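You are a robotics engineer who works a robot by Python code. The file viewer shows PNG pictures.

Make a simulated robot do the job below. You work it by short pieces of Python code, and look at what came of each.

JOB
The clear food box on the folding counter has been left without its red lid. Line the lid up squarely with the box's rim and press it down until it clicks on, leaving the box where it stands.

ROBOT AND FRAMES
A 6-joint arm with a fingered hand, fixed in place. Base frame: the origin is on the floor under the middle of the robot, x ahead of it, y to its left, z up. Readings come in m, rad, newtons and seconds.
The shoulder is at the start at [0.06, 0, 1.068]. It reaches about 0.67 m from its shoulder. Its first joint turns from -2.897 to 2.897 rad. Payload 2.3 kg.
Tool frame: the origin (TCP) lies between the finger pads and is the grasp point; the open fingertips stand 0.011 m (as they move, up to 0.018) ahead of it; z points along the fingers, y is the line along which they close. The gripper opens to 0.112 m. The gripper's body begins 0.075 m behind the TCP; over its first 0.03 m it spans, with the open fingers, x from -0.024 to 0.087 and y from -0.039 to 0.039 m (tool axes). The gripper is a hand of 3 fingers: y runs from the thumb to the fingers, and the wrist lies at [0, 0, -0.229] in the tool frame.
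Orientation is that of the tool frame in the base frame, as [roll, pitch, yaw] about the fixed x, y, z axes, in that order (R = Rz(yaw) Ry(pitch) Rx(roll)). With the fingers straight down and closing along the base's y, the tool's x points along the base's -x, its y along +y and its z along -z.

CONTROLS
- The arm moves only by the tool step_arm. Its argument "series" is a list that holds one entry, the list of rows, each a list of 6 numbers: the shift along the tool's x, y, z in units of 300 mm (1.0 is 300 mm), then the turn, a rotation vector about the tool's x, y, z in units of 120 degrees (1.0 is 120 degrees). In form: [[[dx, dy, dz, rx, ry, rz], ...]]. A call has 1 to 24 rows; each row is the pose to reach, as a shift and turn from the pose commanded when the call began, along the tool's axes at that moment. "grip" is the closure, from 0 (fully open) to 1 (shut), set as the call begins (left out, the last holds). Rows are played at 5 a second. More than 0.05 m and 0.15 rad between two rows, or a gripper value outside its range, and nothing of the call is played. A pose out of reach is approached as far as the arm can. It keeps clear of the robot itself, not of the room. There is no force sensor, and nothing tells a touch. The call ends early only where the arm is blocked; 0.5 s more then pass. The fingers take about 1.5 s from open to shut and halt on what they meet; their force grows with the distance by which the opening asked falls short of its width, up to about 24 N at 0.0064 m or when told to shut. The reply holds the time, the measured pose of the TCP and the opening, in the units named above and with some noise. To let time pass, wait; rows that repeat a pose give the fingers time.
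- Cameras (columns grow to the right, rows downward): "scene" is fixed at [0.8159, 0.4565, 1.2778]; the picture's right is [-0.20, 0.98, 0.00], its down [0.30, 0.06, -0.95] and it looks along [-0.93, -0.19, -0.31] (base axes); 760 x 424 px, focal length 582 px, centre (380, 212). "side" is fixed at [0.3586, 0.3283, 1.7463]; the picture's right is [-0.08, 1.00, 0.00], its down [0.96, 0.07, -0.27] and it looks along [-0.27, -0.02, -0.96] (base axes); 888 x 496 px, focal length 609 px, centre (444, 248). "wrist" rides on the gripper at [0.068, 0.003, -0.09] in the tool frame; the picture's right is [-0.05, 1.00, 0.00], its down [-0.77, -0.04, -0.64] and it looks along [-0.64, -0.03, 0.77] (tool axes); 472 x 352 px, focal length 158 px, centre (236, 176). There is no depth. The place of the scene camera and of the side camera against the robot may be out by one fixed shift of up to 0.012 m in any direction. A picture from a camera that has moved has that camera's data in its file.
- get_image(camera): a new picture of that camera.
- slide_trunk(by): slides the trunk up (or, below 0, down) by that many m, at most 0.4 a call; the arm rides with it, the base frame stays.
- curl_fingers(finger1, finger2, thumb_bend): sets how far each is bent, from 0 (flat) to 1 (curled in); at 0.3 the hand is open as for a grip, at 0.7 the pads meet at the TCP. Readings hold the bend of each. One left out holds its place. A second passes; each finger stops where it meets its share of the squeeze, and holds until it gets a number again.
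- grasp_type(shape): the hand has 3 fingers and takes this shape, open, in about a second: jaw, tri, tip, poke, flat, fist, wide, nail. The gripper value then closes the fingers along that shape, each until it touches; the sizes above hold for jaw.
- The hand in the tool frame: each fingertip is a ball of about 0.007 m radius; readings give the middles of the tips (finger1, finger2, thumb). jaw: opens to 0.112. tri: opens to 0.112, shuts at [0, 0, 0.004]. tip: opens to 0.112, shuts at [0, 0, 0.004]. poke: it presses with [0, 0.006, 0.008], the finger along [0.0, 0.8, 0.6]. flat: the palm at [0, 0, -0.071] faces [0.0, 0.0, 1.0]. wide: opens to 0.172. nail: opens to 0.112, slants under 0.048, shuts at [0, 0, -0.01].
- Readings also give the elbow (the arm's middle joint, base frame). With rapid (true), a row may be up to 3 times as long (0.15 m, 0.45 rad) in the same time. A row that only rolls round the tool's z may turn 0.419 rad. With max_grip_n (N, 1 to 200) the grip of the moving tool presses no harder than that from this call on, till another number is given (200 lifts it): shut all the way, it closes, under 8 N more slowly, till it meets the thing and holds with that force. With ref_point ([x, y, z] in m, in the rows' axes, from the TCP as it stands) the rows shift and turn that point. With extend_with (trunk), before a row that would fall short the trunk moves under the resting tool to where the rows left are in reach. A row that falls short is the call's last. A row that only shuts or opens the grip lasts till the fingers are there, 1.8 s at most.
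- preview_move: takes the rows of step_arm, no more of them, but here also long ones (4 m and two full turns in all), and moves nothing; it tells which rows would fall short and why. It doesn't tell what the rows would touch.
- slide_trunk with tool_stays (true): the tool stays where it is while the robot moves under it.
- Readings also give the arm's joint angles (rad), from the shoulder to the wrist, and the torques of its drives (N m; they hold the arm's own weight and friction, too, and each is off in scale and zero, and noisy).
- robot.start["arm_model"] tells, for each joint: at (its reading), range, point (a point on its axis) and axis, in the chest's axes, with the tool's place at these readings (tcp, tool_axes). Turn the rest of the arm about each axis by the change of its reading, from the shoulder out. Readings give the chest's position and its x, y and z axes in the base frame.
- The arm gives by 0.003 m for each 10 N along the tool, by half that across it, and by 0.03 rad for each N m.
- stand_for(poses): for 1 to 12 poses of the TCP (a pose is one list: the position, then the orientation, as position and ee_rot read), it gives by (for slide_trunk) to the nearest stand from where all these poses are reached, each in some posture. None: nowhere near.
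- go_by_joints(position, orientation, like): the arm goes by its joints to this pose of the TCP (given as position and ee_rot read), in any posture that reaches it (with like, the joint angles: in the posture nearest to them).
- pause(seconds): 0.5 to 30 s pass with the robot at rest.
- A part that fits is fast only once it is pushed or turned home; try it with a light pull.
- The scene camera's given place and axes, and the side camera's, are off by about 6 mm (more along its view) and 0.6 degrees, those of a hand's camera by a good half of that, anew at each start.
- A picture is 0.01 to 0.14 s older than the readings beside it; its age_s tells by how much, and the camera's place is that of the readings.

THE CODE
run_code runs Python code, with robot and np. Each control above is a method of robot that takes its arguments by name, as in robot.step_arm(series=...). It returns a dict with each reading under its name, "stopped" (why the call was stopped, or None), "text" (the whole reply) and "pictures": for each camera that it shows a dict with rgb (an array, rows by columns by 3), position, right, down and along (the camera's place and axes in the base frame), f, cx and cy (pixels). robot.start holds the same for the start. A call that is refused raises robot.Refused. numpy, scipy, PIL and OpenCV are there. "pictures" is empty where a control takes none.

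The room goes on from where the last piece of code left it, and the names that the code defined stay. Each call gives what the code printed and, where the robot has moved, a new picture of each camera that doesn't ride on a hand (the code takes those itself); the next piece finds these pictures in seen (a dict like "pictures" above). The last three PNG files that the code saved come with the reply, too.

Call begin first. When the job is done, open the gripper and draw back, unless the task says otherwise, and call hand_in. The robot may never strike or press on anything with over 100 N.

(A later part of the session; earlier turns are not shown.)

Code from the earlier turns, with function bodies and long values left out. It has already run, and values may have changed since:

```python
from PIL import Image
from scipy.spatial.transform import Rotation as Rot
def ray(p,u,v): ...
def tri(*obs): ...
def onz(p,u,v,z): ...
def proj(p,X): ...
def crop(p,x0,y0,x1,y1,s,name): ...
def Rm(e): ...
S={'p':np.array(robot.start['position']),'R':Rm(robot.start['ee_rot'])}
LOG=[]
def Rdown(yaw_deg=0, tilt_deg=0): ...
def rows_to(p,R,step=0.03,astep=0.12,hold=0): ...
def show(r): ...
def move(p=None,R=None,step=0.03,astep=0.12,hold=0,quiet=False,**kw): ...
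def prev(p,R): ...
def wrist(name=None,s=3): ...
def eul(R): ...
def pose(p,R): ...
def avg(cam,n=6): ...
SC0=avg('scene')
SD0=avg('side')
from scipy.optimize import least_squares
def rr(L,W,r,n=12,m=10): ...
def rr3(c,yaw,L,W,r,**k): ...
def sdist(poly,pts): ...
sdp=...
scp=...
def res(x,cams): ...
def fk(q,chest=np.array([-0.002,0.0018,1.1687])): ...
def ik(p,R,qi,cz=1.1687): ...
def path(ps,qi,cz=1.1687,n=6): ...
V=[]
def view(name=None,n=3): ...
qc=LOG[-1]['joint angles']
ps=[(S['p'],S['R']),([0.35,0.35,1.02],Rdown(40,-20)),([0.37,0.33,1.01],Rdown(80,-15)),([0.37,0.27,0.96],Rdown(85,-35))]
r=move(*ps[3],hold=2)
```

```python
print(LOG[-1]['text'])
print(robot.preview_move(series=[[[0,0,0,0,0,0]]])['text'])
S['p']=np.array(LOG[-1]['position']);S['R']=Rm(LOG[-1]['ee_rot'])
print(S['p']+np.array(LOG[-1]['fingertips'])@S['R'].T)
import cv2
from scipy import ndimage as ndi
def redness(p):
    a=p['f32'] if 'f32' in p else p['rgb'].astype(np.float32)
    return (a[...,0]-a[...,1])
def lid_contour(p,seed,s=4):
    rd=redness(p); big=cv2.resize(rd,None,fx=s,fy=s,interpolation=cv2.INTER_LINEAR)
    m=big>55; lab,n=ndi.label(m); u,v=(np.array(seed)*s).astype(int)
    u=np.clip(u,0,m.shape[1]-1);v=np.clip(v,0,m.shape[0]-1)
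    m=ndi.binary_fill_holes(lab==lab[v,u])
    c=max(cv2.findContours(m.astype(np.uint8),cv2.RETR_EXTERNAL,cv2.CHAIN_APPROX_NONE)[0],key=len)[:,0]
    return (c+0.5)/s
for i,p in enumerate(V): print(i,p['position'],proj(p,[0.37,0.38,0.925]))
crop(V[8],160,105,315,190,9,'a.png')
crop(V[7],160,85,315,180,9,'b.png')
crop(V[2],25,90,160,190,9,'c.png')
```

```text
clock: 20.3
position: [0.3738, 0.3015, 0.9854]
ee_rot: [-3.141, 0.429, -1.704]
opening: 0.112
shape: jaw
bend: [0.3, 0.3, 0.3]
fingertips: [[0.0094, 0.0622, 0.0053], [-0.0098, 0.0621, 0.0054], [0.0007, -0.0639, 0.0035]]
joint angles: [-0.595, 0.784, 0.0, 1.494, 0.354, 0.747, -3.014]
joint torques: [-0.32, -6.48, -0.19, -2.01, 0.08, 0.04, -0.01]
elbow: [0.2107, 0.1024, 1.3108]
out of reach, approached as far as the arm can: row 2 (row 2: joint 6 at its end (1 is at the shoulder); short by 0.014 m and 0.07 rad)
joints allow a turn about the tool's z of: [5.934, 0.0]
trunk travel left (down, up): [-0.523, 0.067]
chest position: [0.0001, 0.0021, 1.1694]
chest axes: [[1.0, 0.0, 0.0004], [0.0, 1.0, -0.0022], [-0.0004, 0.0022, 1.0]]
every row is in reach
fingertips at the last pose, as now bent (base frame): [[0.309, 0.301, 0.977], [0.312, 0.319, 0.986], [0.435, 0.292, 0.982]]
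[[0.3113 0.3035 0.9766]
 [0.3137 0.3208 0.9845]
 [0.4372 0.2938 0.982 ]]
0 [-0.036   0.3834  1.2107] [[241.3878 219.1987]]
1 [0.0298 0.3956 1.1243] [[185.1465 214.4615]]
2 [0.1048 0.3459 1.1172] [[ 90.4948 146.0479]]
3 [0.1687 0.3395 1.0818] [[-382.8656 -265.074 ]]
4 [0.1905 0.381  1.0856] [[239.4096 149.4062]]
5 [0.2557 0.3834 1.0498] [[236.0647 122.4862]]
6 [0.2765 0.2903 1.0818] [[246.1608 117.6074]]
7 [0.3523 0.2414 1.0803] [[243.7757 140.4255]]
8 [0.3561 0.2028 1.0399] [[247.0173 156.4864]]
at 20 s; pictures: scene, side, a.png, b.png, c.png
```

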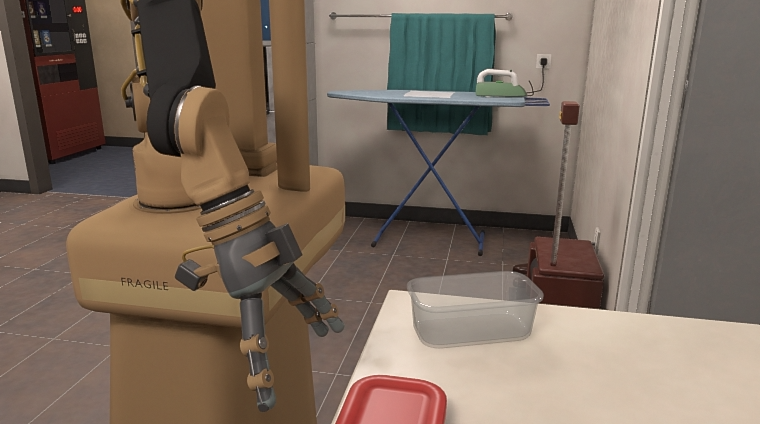

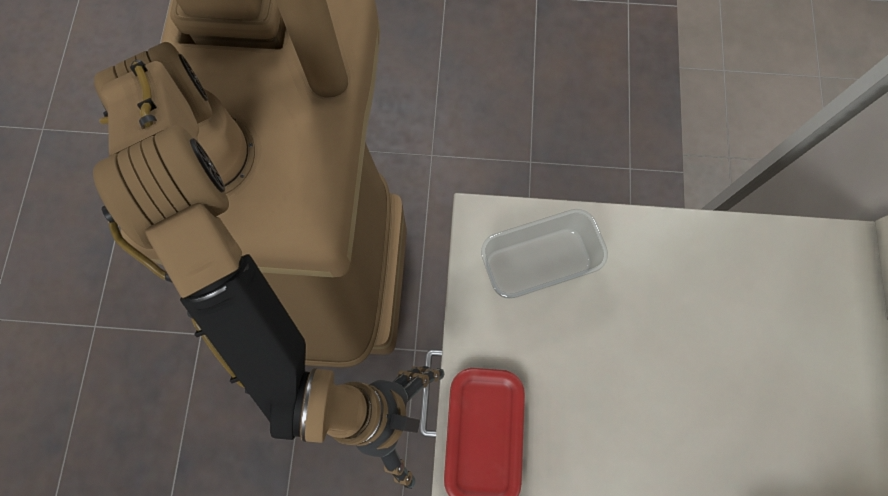

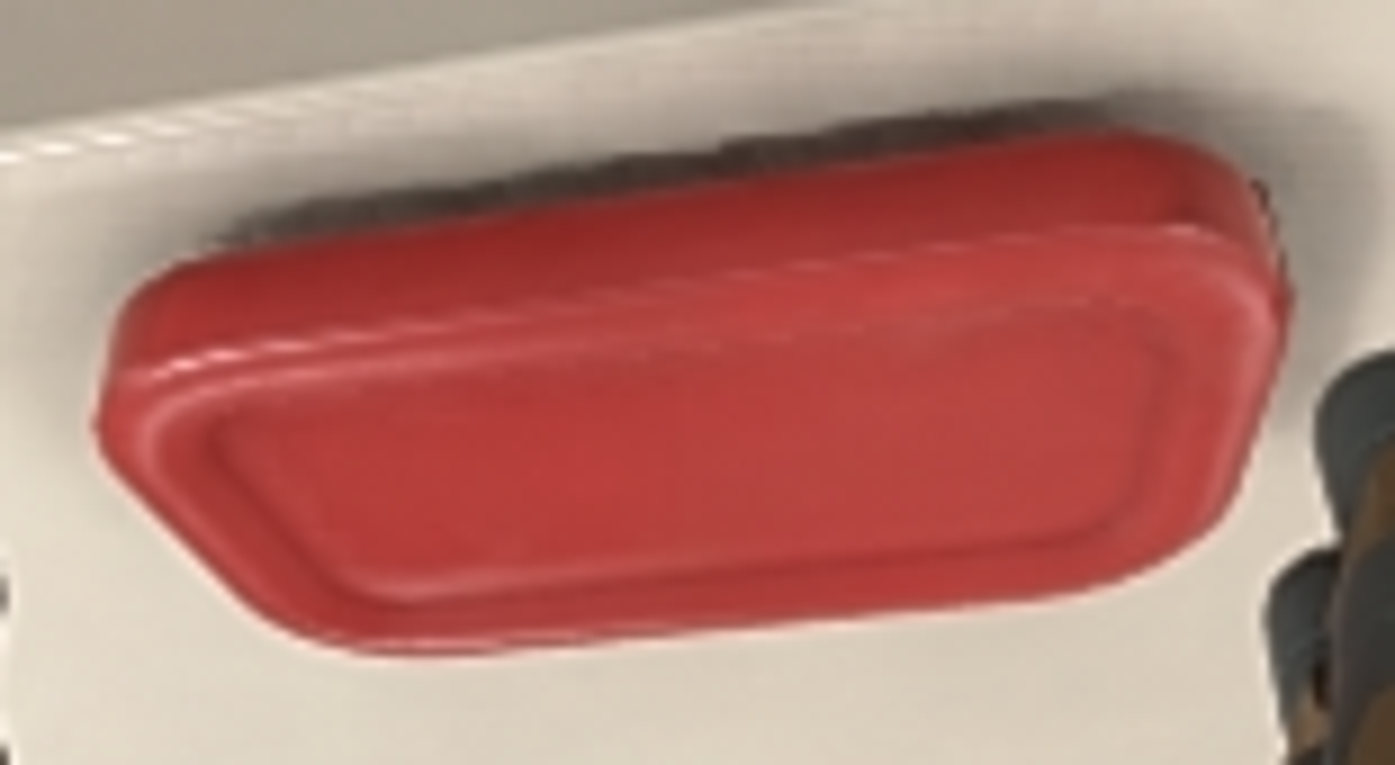

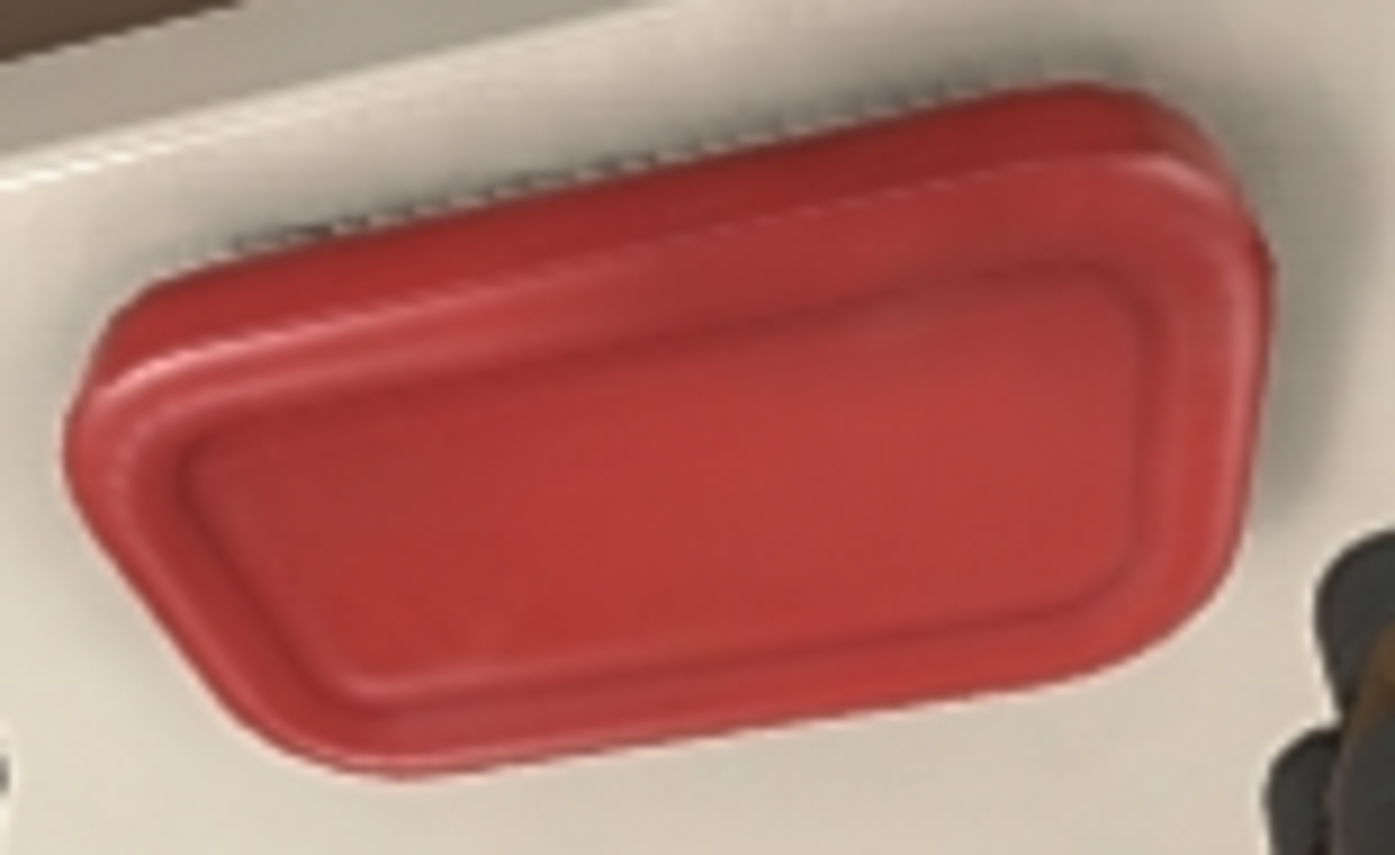

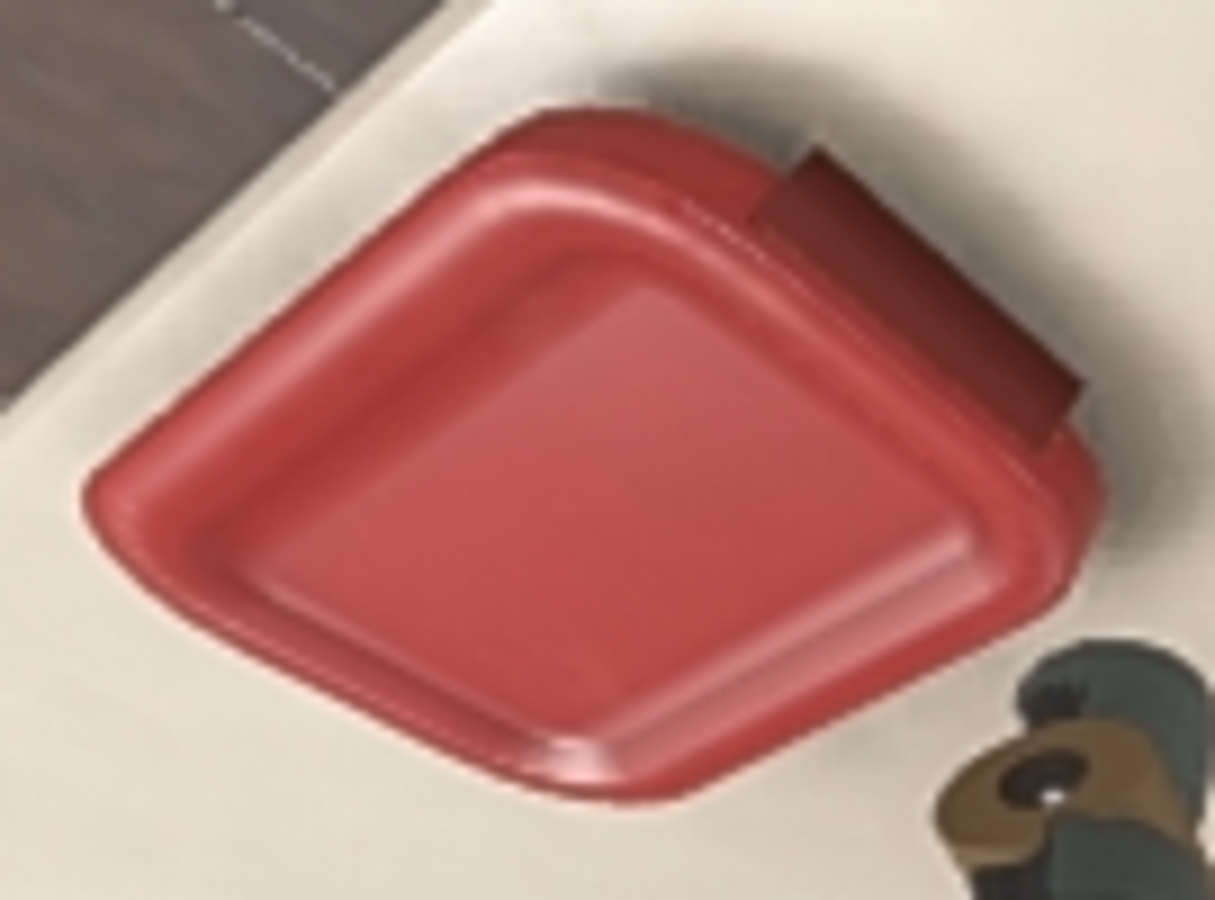

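```python
from scipy.spatial import ConvexHull
def lid_pts(d):
    L,W,r,h,e=d  # origin at the skirt's lower edge
    out=[]
    for ins,z in [(0,0)]+[(e*(1-np.cos(a)),h-e+e*np.sin(a)) for a in np.radians([0,22,45,68,90])]:
        q=rr(L-2*ins,W-2*ins,r-ins,n=8,m=0); out.append(np.c_[q,np.full(len(q),z)])
    return np.concatenate(out)
def hull2(uv): return uv[ConvexHull(uv).vertices]
def cam_corr(p,c):
    # c: shift (cam axes) and rotvec (cam axes)
    B=np.stack([p['right'],p['down'],p['along']],1)
    U,_,Vt=np.linalg.svd(B);B=U@Vt
    B2=B@Rot.from_rotvec(c[3:6]).as_matrix()
    return dict(position=p['position']+B@c[:3],right=B2[:,0],down=B2[:,1],along=B2[:,2],f=p['f'],cx=p['cx'],cy=p['cy'])
LV={}
for i in (0,1,2,4,5,6,7,8):
    c=lid_contour(V[i],proj(V[i],[0.37,0.38,0.925])[0])[::12]
    LV[i]=c
# drop the flap's part of the outline
def keep(p,c,lid_c=(0.371,0.381),z=0.91):
    fl=np.array([[0.284,0.381+s*0.036,zz] for s in(-1,1) for zz in (0.895,0.925)]+[[0.292,0.381+s*0.036,zz] for s in(-1,1) for zz in (0.895,0.925)])
    return c[sdist(hull2(proj(p,fl)),c)>1.5]
LVk={i:keep(V[i],c) for i,c in LV.items()}
LVk[1]=LVk[1][LVk[1][:,0]>169]
csd=lid_contour(SD0,(485,434))[::12];csd=csd[csd[:,1]<494]
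csc=lid_contour(SC0,(395,405))[::12];csc=csc[csc[:,1]<422]
RIM={1:np.array([(541,412),(552,388),(700,367),(890,351),(925,365),(936,400),(905,505),(870,526),(700,540),(620,541),(580,522),(556,470)])/3,
 2:np.array([(514,335),(540,275),(570,215),(600,182),(522,372),(600,429),(700,487),(780,525),(820,513),(870,481),(910,448),(916,420),(880,378)])/3,
 3:np.array([(445,180),(452,135),(480,98),(520,83),(640,75),(750,76),(795,105),(817,150),(821,190),(806,320),(790,430),(765,498),(720,513),(630,516),(595,503),(565,450),(500,310),(455,220)])/3}
def unpack(x):
    return dict(lp=x[:3],lr=x[3:6],ld=x[6:11],bp=x[11:14],by=x[14],bd=x[15:18],cw=x[18:24],csd=x[24:30],csc=x[30:36],pv=x[36:].reshape(-1,6))
def cams(u): return [cam_corr(cam_corr(V[i],u['cw']),u['pv'][i]) for i in range(len(u['pv']))]
BR=0.0025
def resid(x):
    u=unpack(x);X=lid_pts(u['ld'])@Rot.from_rotvec(u['lr']).as_matrix().T+u['lp'];o=[]
    C=cams(u);sd=cam_corr(SD0,u['csd']);sc=cam_corr(SC0,u['csc'])
    for i,c in LVk.items(): o.append(sdist(hull2(proj(C[i],X)),c)/0.7)
    o.append(sdist(hull2(proj(sd,X)),csd)/0.7);o.append(sdist(hull2(proj(sc,X)),csc)/0.7)
    Bx=np.concatenate([rr3(u['bp']+[0,0,BR*np.sin(a)],u['by'],*(u['bd']+np.array([2,2,1])*BR*np.cos(a)),n=8,m=0) for a in np.radians([-90,-60,-30,0,30,60,90])])
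    for c,pts in [(sd,sdp),(sc,scp)]+[(C[i],RIM[i]) for i in RIM]: o.append(sdist(hull2(proj(c,Bx)),pts)/0.4)
    o+= [u['cw'][:3]/0.003,u['cw'][3:]/0.006,u['csd'][:3]/0.008,u['csd'][3:]/0.01,u['csc'][:3]/0.008,u['csc'][3:]/0.01,(u['pv'][:,:3]/0.0006).ravel(),(u['pv'][:,3:]/0.002).ravel()]
    return np.concatenate(o)
x0=np.r_[0.371,0.381,0.908,0,0,0,0.172,0.1,0.03,0.017,0.003,0.131,0.444,0.956,1.967,0.16,0.088,0.025,np.zeros(18),np.zeros(6*9)]
F=least_squares(resid,x0,x_scale=0.001,loss='soft_l1',max_nfev=30)
U=unpack(F.x)
for k,v in U.items(): print(k,v)
print(np.std(F.fun),np.degrees(U['by']),np.degrees(U['lr']))
def overlay(p,c,polys,box,s,name):
    x0,y0,x1,y1=box
    im=np.array(Image.fromarray(p['rgb'][y0:y1,x0:x1]).resize(((x1-x0)*s,(y1-y0)*s),Image.BICUBIC))
    for X,col in polys:
        uv=(proj(c,X)-(x0,y0))*s
        cv2.polylines(im,[np.round(uv*16).astype(np.int32)],True,col,1,cv2.LINE_AA,4)
    if name: Image.fromarray(im).save(name)
    return im
def lidrings(p,R,d):
    L,W,r,h,e=d
    return [(np.c_[rr(L-2*i,W-2*i,r-i),np.full(88,z)]@R.T+p,col) for i,z,col in [(0,0,(0,255,0)),(0,h-e,(0,255,255)),(e,h,(255,255,0))]]
C=cams(U);LR=Rot.from_rotvec(U['lr']).as_matrix()
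overlay(V[8],C[8],lidrings(U['lp'],LR,U['ld']),(160,105,315,190),9,'a.png')
overlay(V[5],C[5],lidrings(U['lp'],LR,U['ld']),(160,10,310,180),7,'b.png')
overlay(V[3],C[3],[(rr3(U['bp'],U['by'],*U['bd']),(255,0,0))],(135,5,285,180),7,'c.png');
```

```text
lp [0.3802 0.382  0.9093]
lr [ 0.0049  0.0069 -0.0045]
ld [0.166  0.0958 0.0278 0.0145 0.0008]
bp [0.1411 0.4473 0.9555]
by 1.9592879187219692
bd [0.1575 0.0862 0.0236]
cw [ 0.0027 -0.0024 -0.0052  0.     -0.0002  0.0048]
csd [ 0.0031 -0.002   0.006  -0.0128 -0.0017  0.0112]
csc [ 0.0045 -0.0009  0.0054 -0.0108  0.0042 -0.0045]
pv [[-0.     -0.0002 -0.      0.0008 -0.0002  0.    ]
 [ 0.0001  0.0002  0.0004 -0.0022 -0.0001 -0.001 ]
 [ 0.0008  0.     -0.0015 -0.0006  0.001  -0.0011]
 [-0.0004  0.0001 -0.0008  0.0016 -0.0006 -0.0004]
 [ 0.0002 -0.     -0.0003  0.0002  0.0005  0.    ]
 [-0.0004 -0.0008  0.0004 -0.001  -0.0007  0.0003]
 [-0.0003  0.0001  0.0008  0.0001 -0.0001  0.001 ]
 [-0.0002  0.0001  0.0001 -0.0004 -0.0005  0.0003]
 [ 0.0007  0.0001  0.0001  0.0011  0.0008  0.0015]]
0.5840015829411125 112.25892859373991 [ 0.2812  0.3928 -0.2585]
at 20 s; pictures: a.png, b.png, c.png
```

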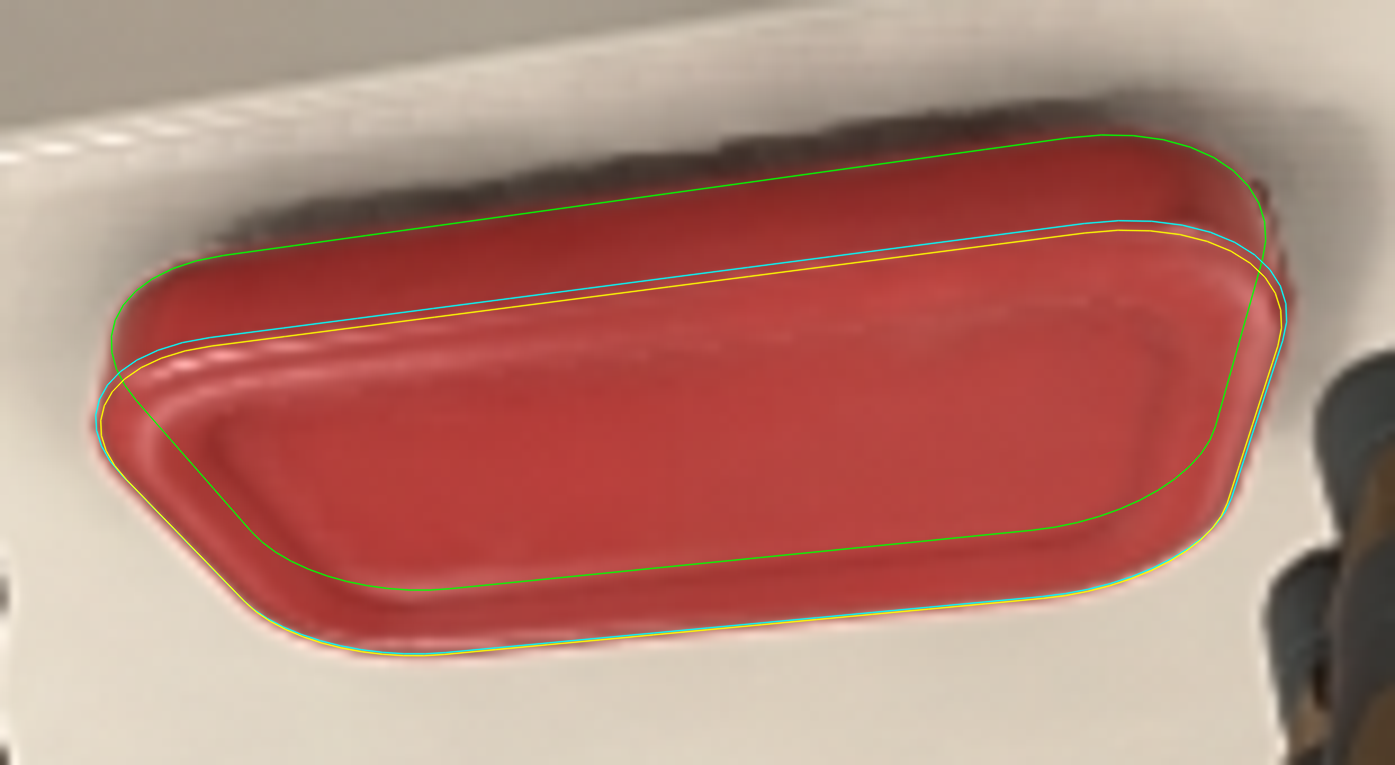

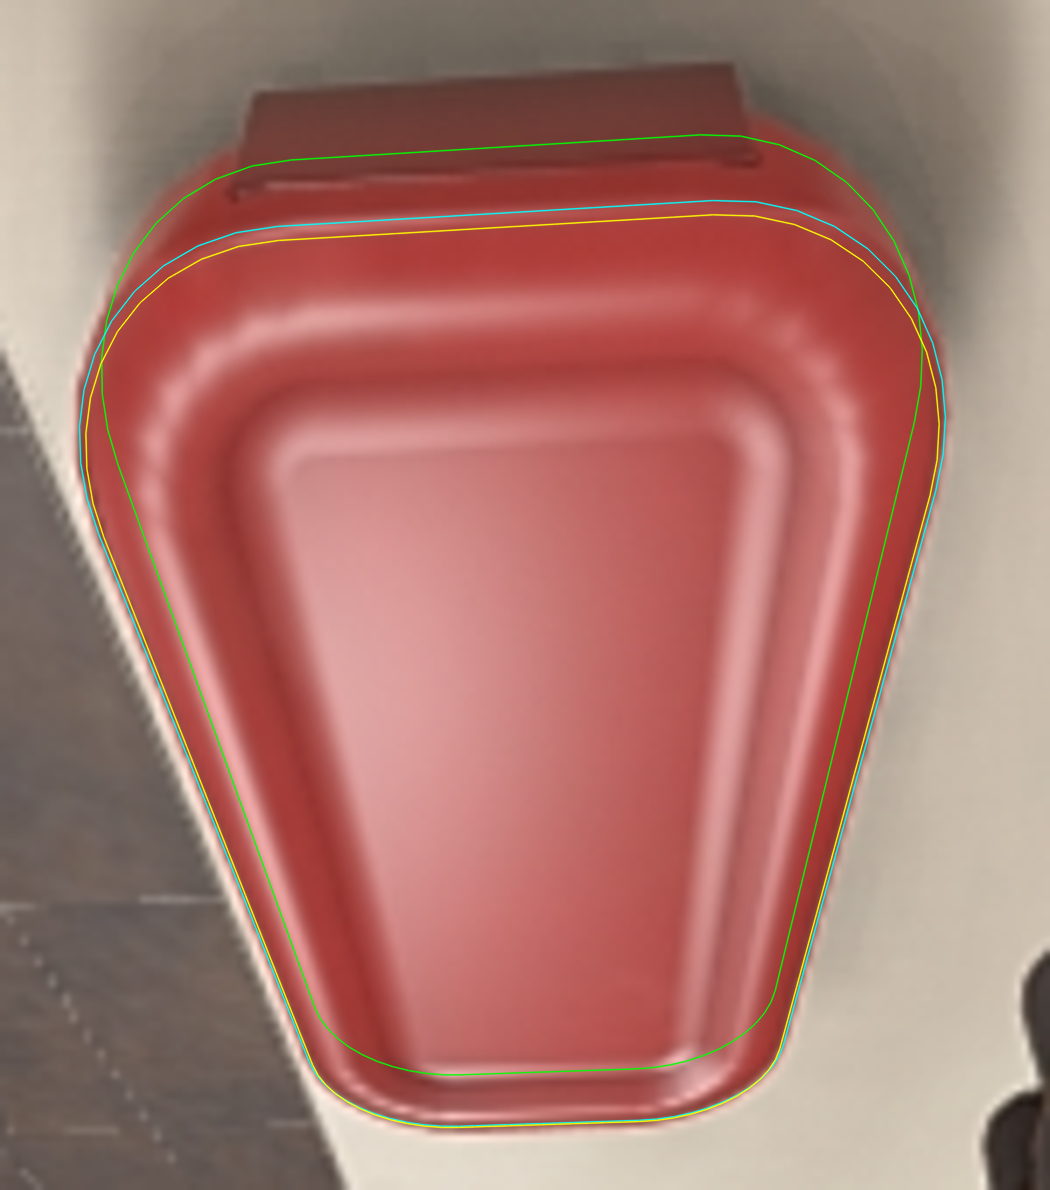

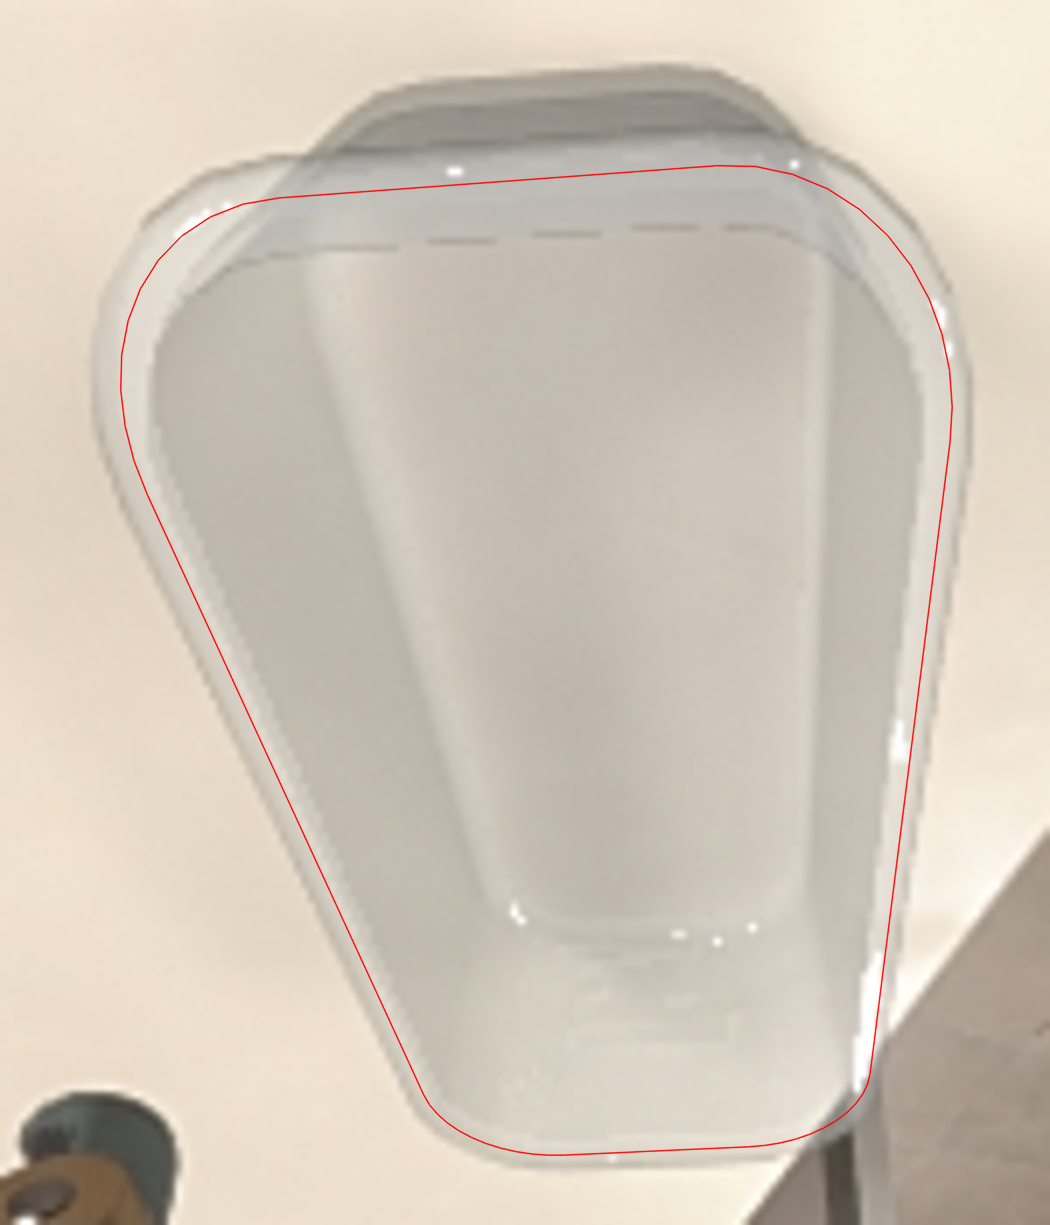

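```python
sd=cam_corr(SD0,U['csd']);sc=cam_corr(SC0,U['csc'])
print('corner',tri((sc,389,290),(sd,454.5,193.3),(C[0],612/3,315/3),(C[1],479/3,50/3)))
print('flap',tri((C[5],160+253/7,10+93/7),(C[2],25+820/9,90+148/9),(C[4],649/3,289/3)))
print('flap',tri((C[5],160+733/7,10+64/7),(C[2],25+1085/9,90+382/9),(C[4],768/3,283/3)))
r=move([0.35,0.35,1.02],Rdown(40,-20),quiet=True)
r=move([0.36,0.382,0.975],Rdown(0,-20),hold=2)
print([l for l in r['text'].split('\n') if 'reach' in l])
r=move(hold=3,grip=0.13);print(r['fingertips'],r['bend'])
def tips(r): return np.array(r['position'])+np.array(r['fingertips'])@Rm(r['ee_rot']).T
def circ(p,c,Xs,rad,box,s,name):
    polys=[]
    for X in Xs:
        d=X-c['position'];d/=np.linalg.norm(d);a=np.cross(d,c['right']);a/=np.linalg.norm(a);b=np.cross(d,a)
        t=np.linspace(0,2*np.pi,30)[:,None];polys.append((X+rad*(a*np.cos(t)+b*np.sin(t)),(0,255,0)))
    return overlay(p,c,polys,box,s,name)
a=avg('scene',2);b=avg('side',2);wv=view()
circ(a,sc,tips(r),0.007,(300,250,490,420),6,'a.png');circ(b,sd,tips(r),0.007,(420,370,560,470),8,'b.png')
circ(wv,cam_corr(wv,U['cw']),tips(r),0.007,(110,0,360,230),5,'c.png');
```

```text
corner (array([0.0434, 0.3217, 0.8962]), [0.0002451021047449505, 0.0004765825583496444, 0.0009788700350222355, 0.001319286516265938])
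flap (array([0.2953, 0.3579, 0.899 ]), [8.904818997233389e-05, 0.00036699559098397964, 0.00037131990420129907])
flap (array([0.2962, 0.4068, 0.8978]), [0.00014563767319127855, 0.00035199745212747646, 0.00046958894196653765])
t 23.8 pos [0.3569, 0.3801, 0.9755] rot [3.139, 0.349, 3.138] open 0.112 stopped None
   q [-1.044, 1.21, 0.0, 0.644, -0.703, 1.328, -0.778] tau [0.21, -8.05, -0.28, -1.85, -0.11, -0.19, -0.08]
[]
t 25.7 pos [0.3572, 0.3804, 0.9755] rot [3.139, 0.349, 3.14] open 0.0969 stopped None
   q [-1.042, 1.208, 0.0, 0.646, -0.702, 1.326, -0.78] tau [-0.05, -7.61, -0.27, -2.05, -0.17, -0.13, -0.06]
[[0.0096, 0.0547, 0.0052], [-0.01, 0.0551, 0.0044], [-0.0001, -0.0553, 0.0038]] [0.35, 0.35, 0.36]
at 26 s; pictures: scene, side, a.png, b.png, c.png
```

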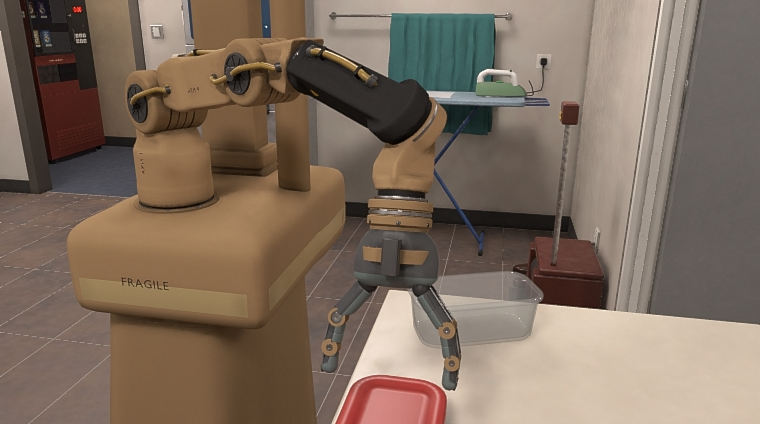

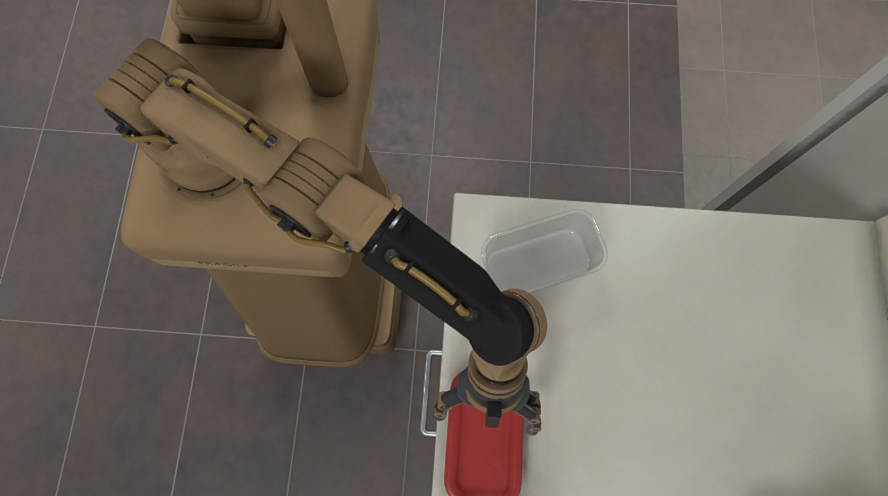

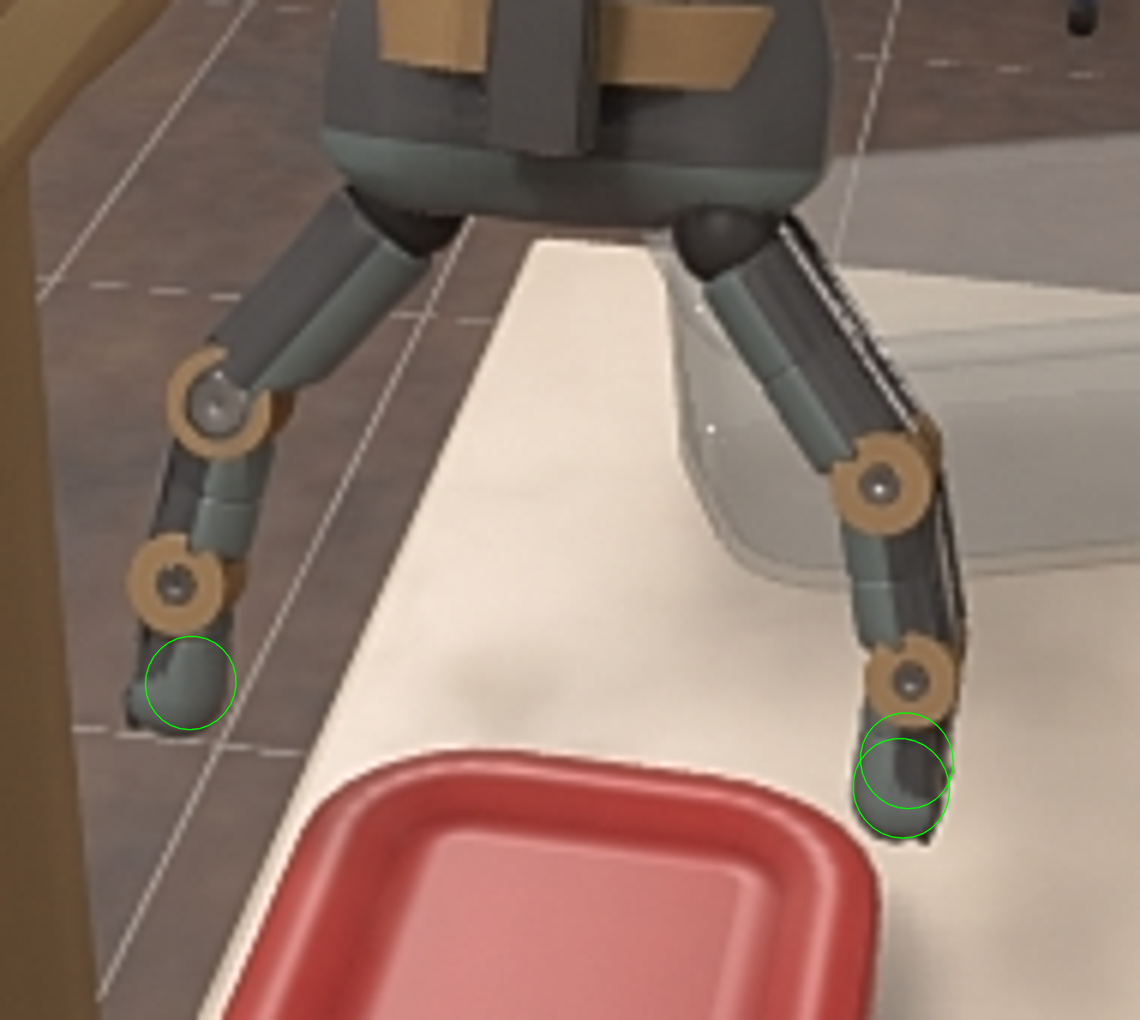

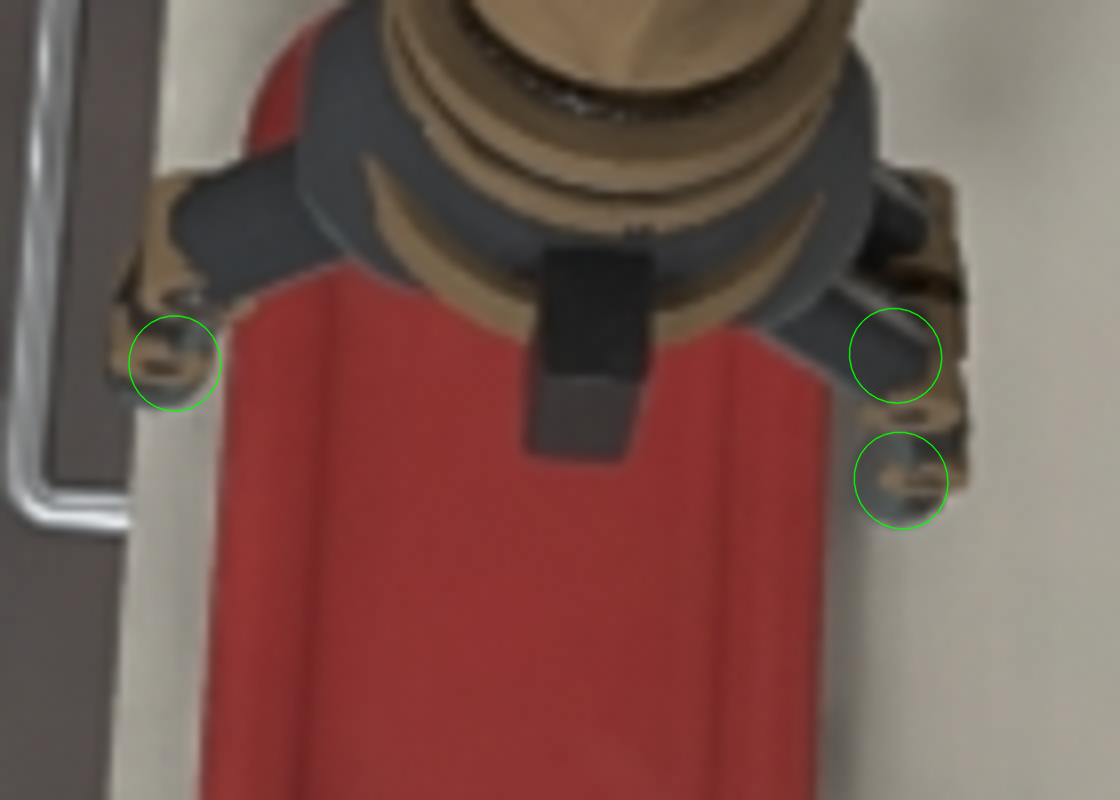

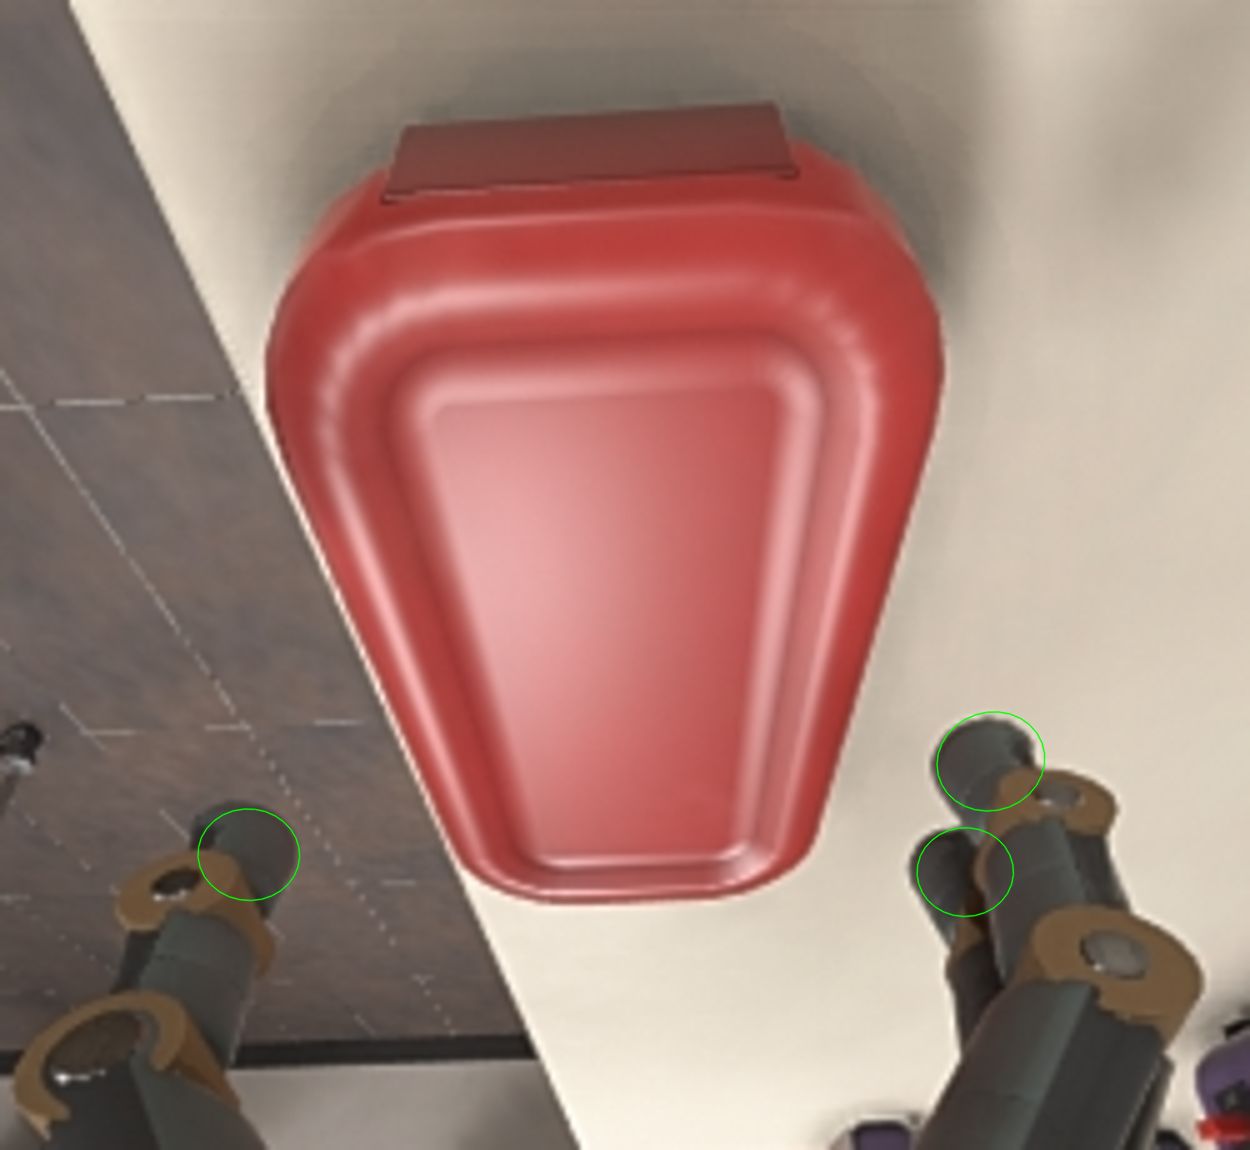

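```python
def meas(n=3):
    rs=[robot.pause(seconds=0.5) for i in range(n)]
    p=np.mean([x['position'] for x in rs],0);R=Rot.from_euler('xyz',[x['ee_rot'] for x in rs]).mean().as_matrix()
    LOG.append(rs[-1]);return p,R
def sync(n=2):
    S['p'],S['R']=meas(n)
r=move(hold=3,grip=0.0,quiet=True)
sync()
RG=Rdown(-0.25,-22)
print(prev([0.366,0.382,0.918],RG));print(prev([0.366,0.382,0.99],RG))
r=move([0.366,0.382,0.95],RG,step=0.015,hold=2)
print(tips(r),[l for l in r['text'].split('\n') if 'reach' in l])
r=move([0.366,0.382,0.932],RG,step=0.006,hold=2)
print(tips(r),[l for l in r['text'].split('\n') if 'reach' in l])
view('a.png');
```

```text
every row is in reach
fingertips at the last pose, as now bent (base frame): [[0.359, 0.445, 0.911], [0.377, 0.444, 0.918], [0.368, 0.317, 0.915]]
every row is in reach
fingertips at the last pose, as now bent (base frame): [[0.359, 0.445, 0.983], [0.378, 0.444, 0.99], [0.368, 0.318, 0.986]]
t 28.9 pos [0.3678, 0.3822, 0.9496] rot [-3.141, 0.382, 3.14] open 0.112 stopped None
   q [-1.04, 1.316, 0.0, 0.555, -0.73, 1.292, -0.747] tau [-0.1, -8.13, -0.23, -1.75, -0.13, -0.19, -0.05]
[[0.3603 0.4452 0.9419]
 [0.379  0.4451 0.9496]
 [0.3685 0.318  0.9454]] []
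t 30.3 pos [0.3673, 0.3814, 0.9335] rot [-3.141, 0.382, 3.14] open 0.112 stopped None
   q [-1.04, 1.361, 0.0, 0.546, -0.721, 1.25, -0.721] tau [-0.05, -7.79, -0.14, -1.93, -0.18, -0.17, -0.04]
[[0.3598 0.4444 0.9258]
 [0.3785 0.4443 0.9335]
 [0.368  0.3172 0.9293]] []
at 30 s; pictures: scene, side, a.png
```

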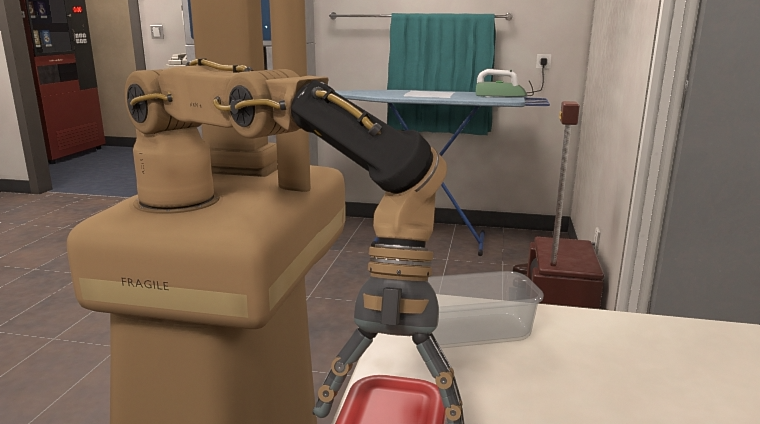

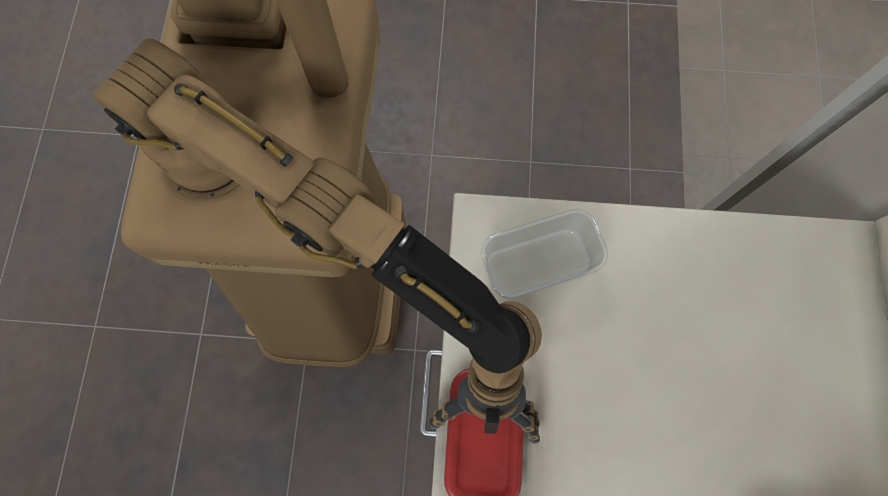

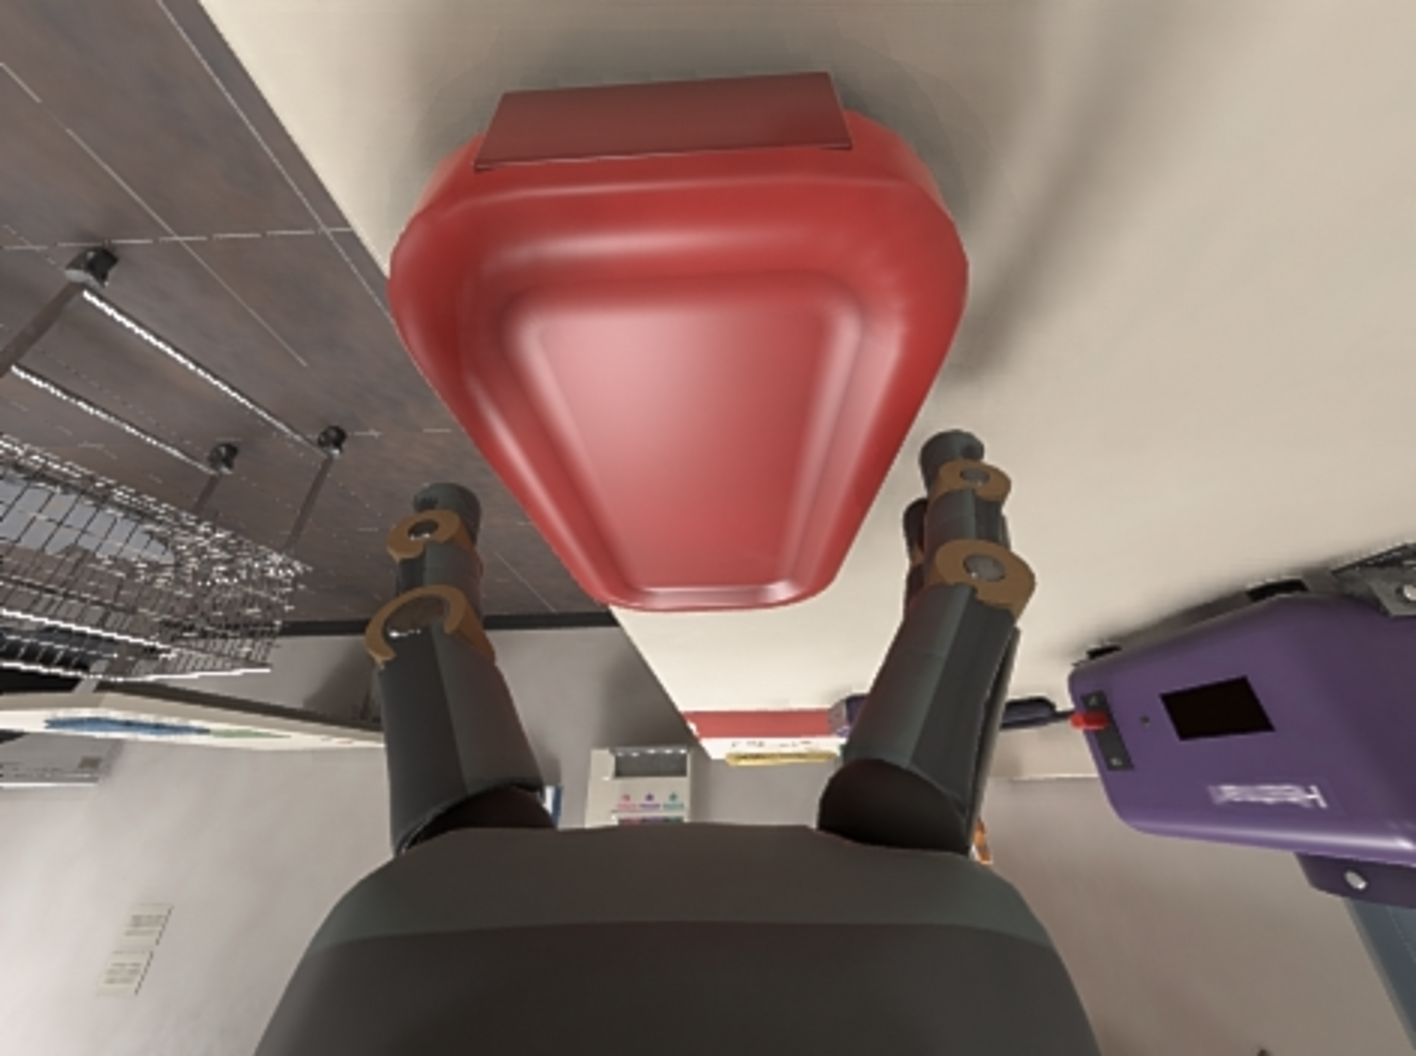

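```python
r=move([0.366,0.3823,0.918],RG,step=0.005,hold=2)
print(tips(r),[l for l in r['text'].split('\n') if 'reach' in l])
view('a.png');
r=move(hold=9,grip=0.35,max_grip_n=14)
print(r['text']);print(tips(r))
view('b.png');
```

```text
t 31.4 pos [0.3665, 0.3824, 0.9187] rot [-3.141, 0.382, 3.14] open 0.112 stopped None
   q [-1.042, 1.412, 0.0, 0.508, -0.721, 1.237, -0.71] tau [-0.1, -8.1, -0.23, -1.92, -0.14, -0.17, -0.06]
[[0.359  0.4454 0.911 ]
 [0.3777 0.4453 0.9187]
 [0.3672 0.3182 0.9145]] []
t 34.2 pos [0.3665, 0.3825, 0.9188] rot [-3.141, 0.382, 3.14] open 0.0932 stopped None
   q [-1.042, 1.41, 0.0, 0.508, -0.719, 1.237, -0.71] tau [-0.16, -7.88, -0.24, -2.06, -0.2, -0.15, -0.07]
clock: 34.2
position: [0.3665, 0.3825, 0.9188]
ee_rot: [-3.141, 0.382, 3.14]
opening: 0.0932
shape: jaw
bend: [0.37, 0.37, 0.37]
fingertips: [[0.0104, 0.0523, 0.0051], [-0.01, 0.0527, 0.0055], [-0.0005, -0.0537, 0.004]]
joint angles: [-1.042, 1.41, 0.0, 0.508, -0.719, 1.237, -0.71]
joint torques: [-0.16, -7.88, -0.24, -2.06, -0.2, -0.15, -0.07]
elbow: [0.1759, 0.1973, 1.176]
joints allow a turn about the tool's z of: [3.84, -2.269]
trunk travel left (down, up): [-0.523, 0.067]
chest position: [0.0, 0.0026, 1.1694]
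chest axes: [[1.0, 0.0, 0.0005], [0.0, 1.0, -0.0025], [-0.0005, 0.0025, 1.0]]
[[0.3588 0.4348 0.9102]
 [0.3779 0.4352 0.9174]
 [0.3684 0.3288 0.9153]]
at 34 s; pictures: scene, side, a.png, b.png
```

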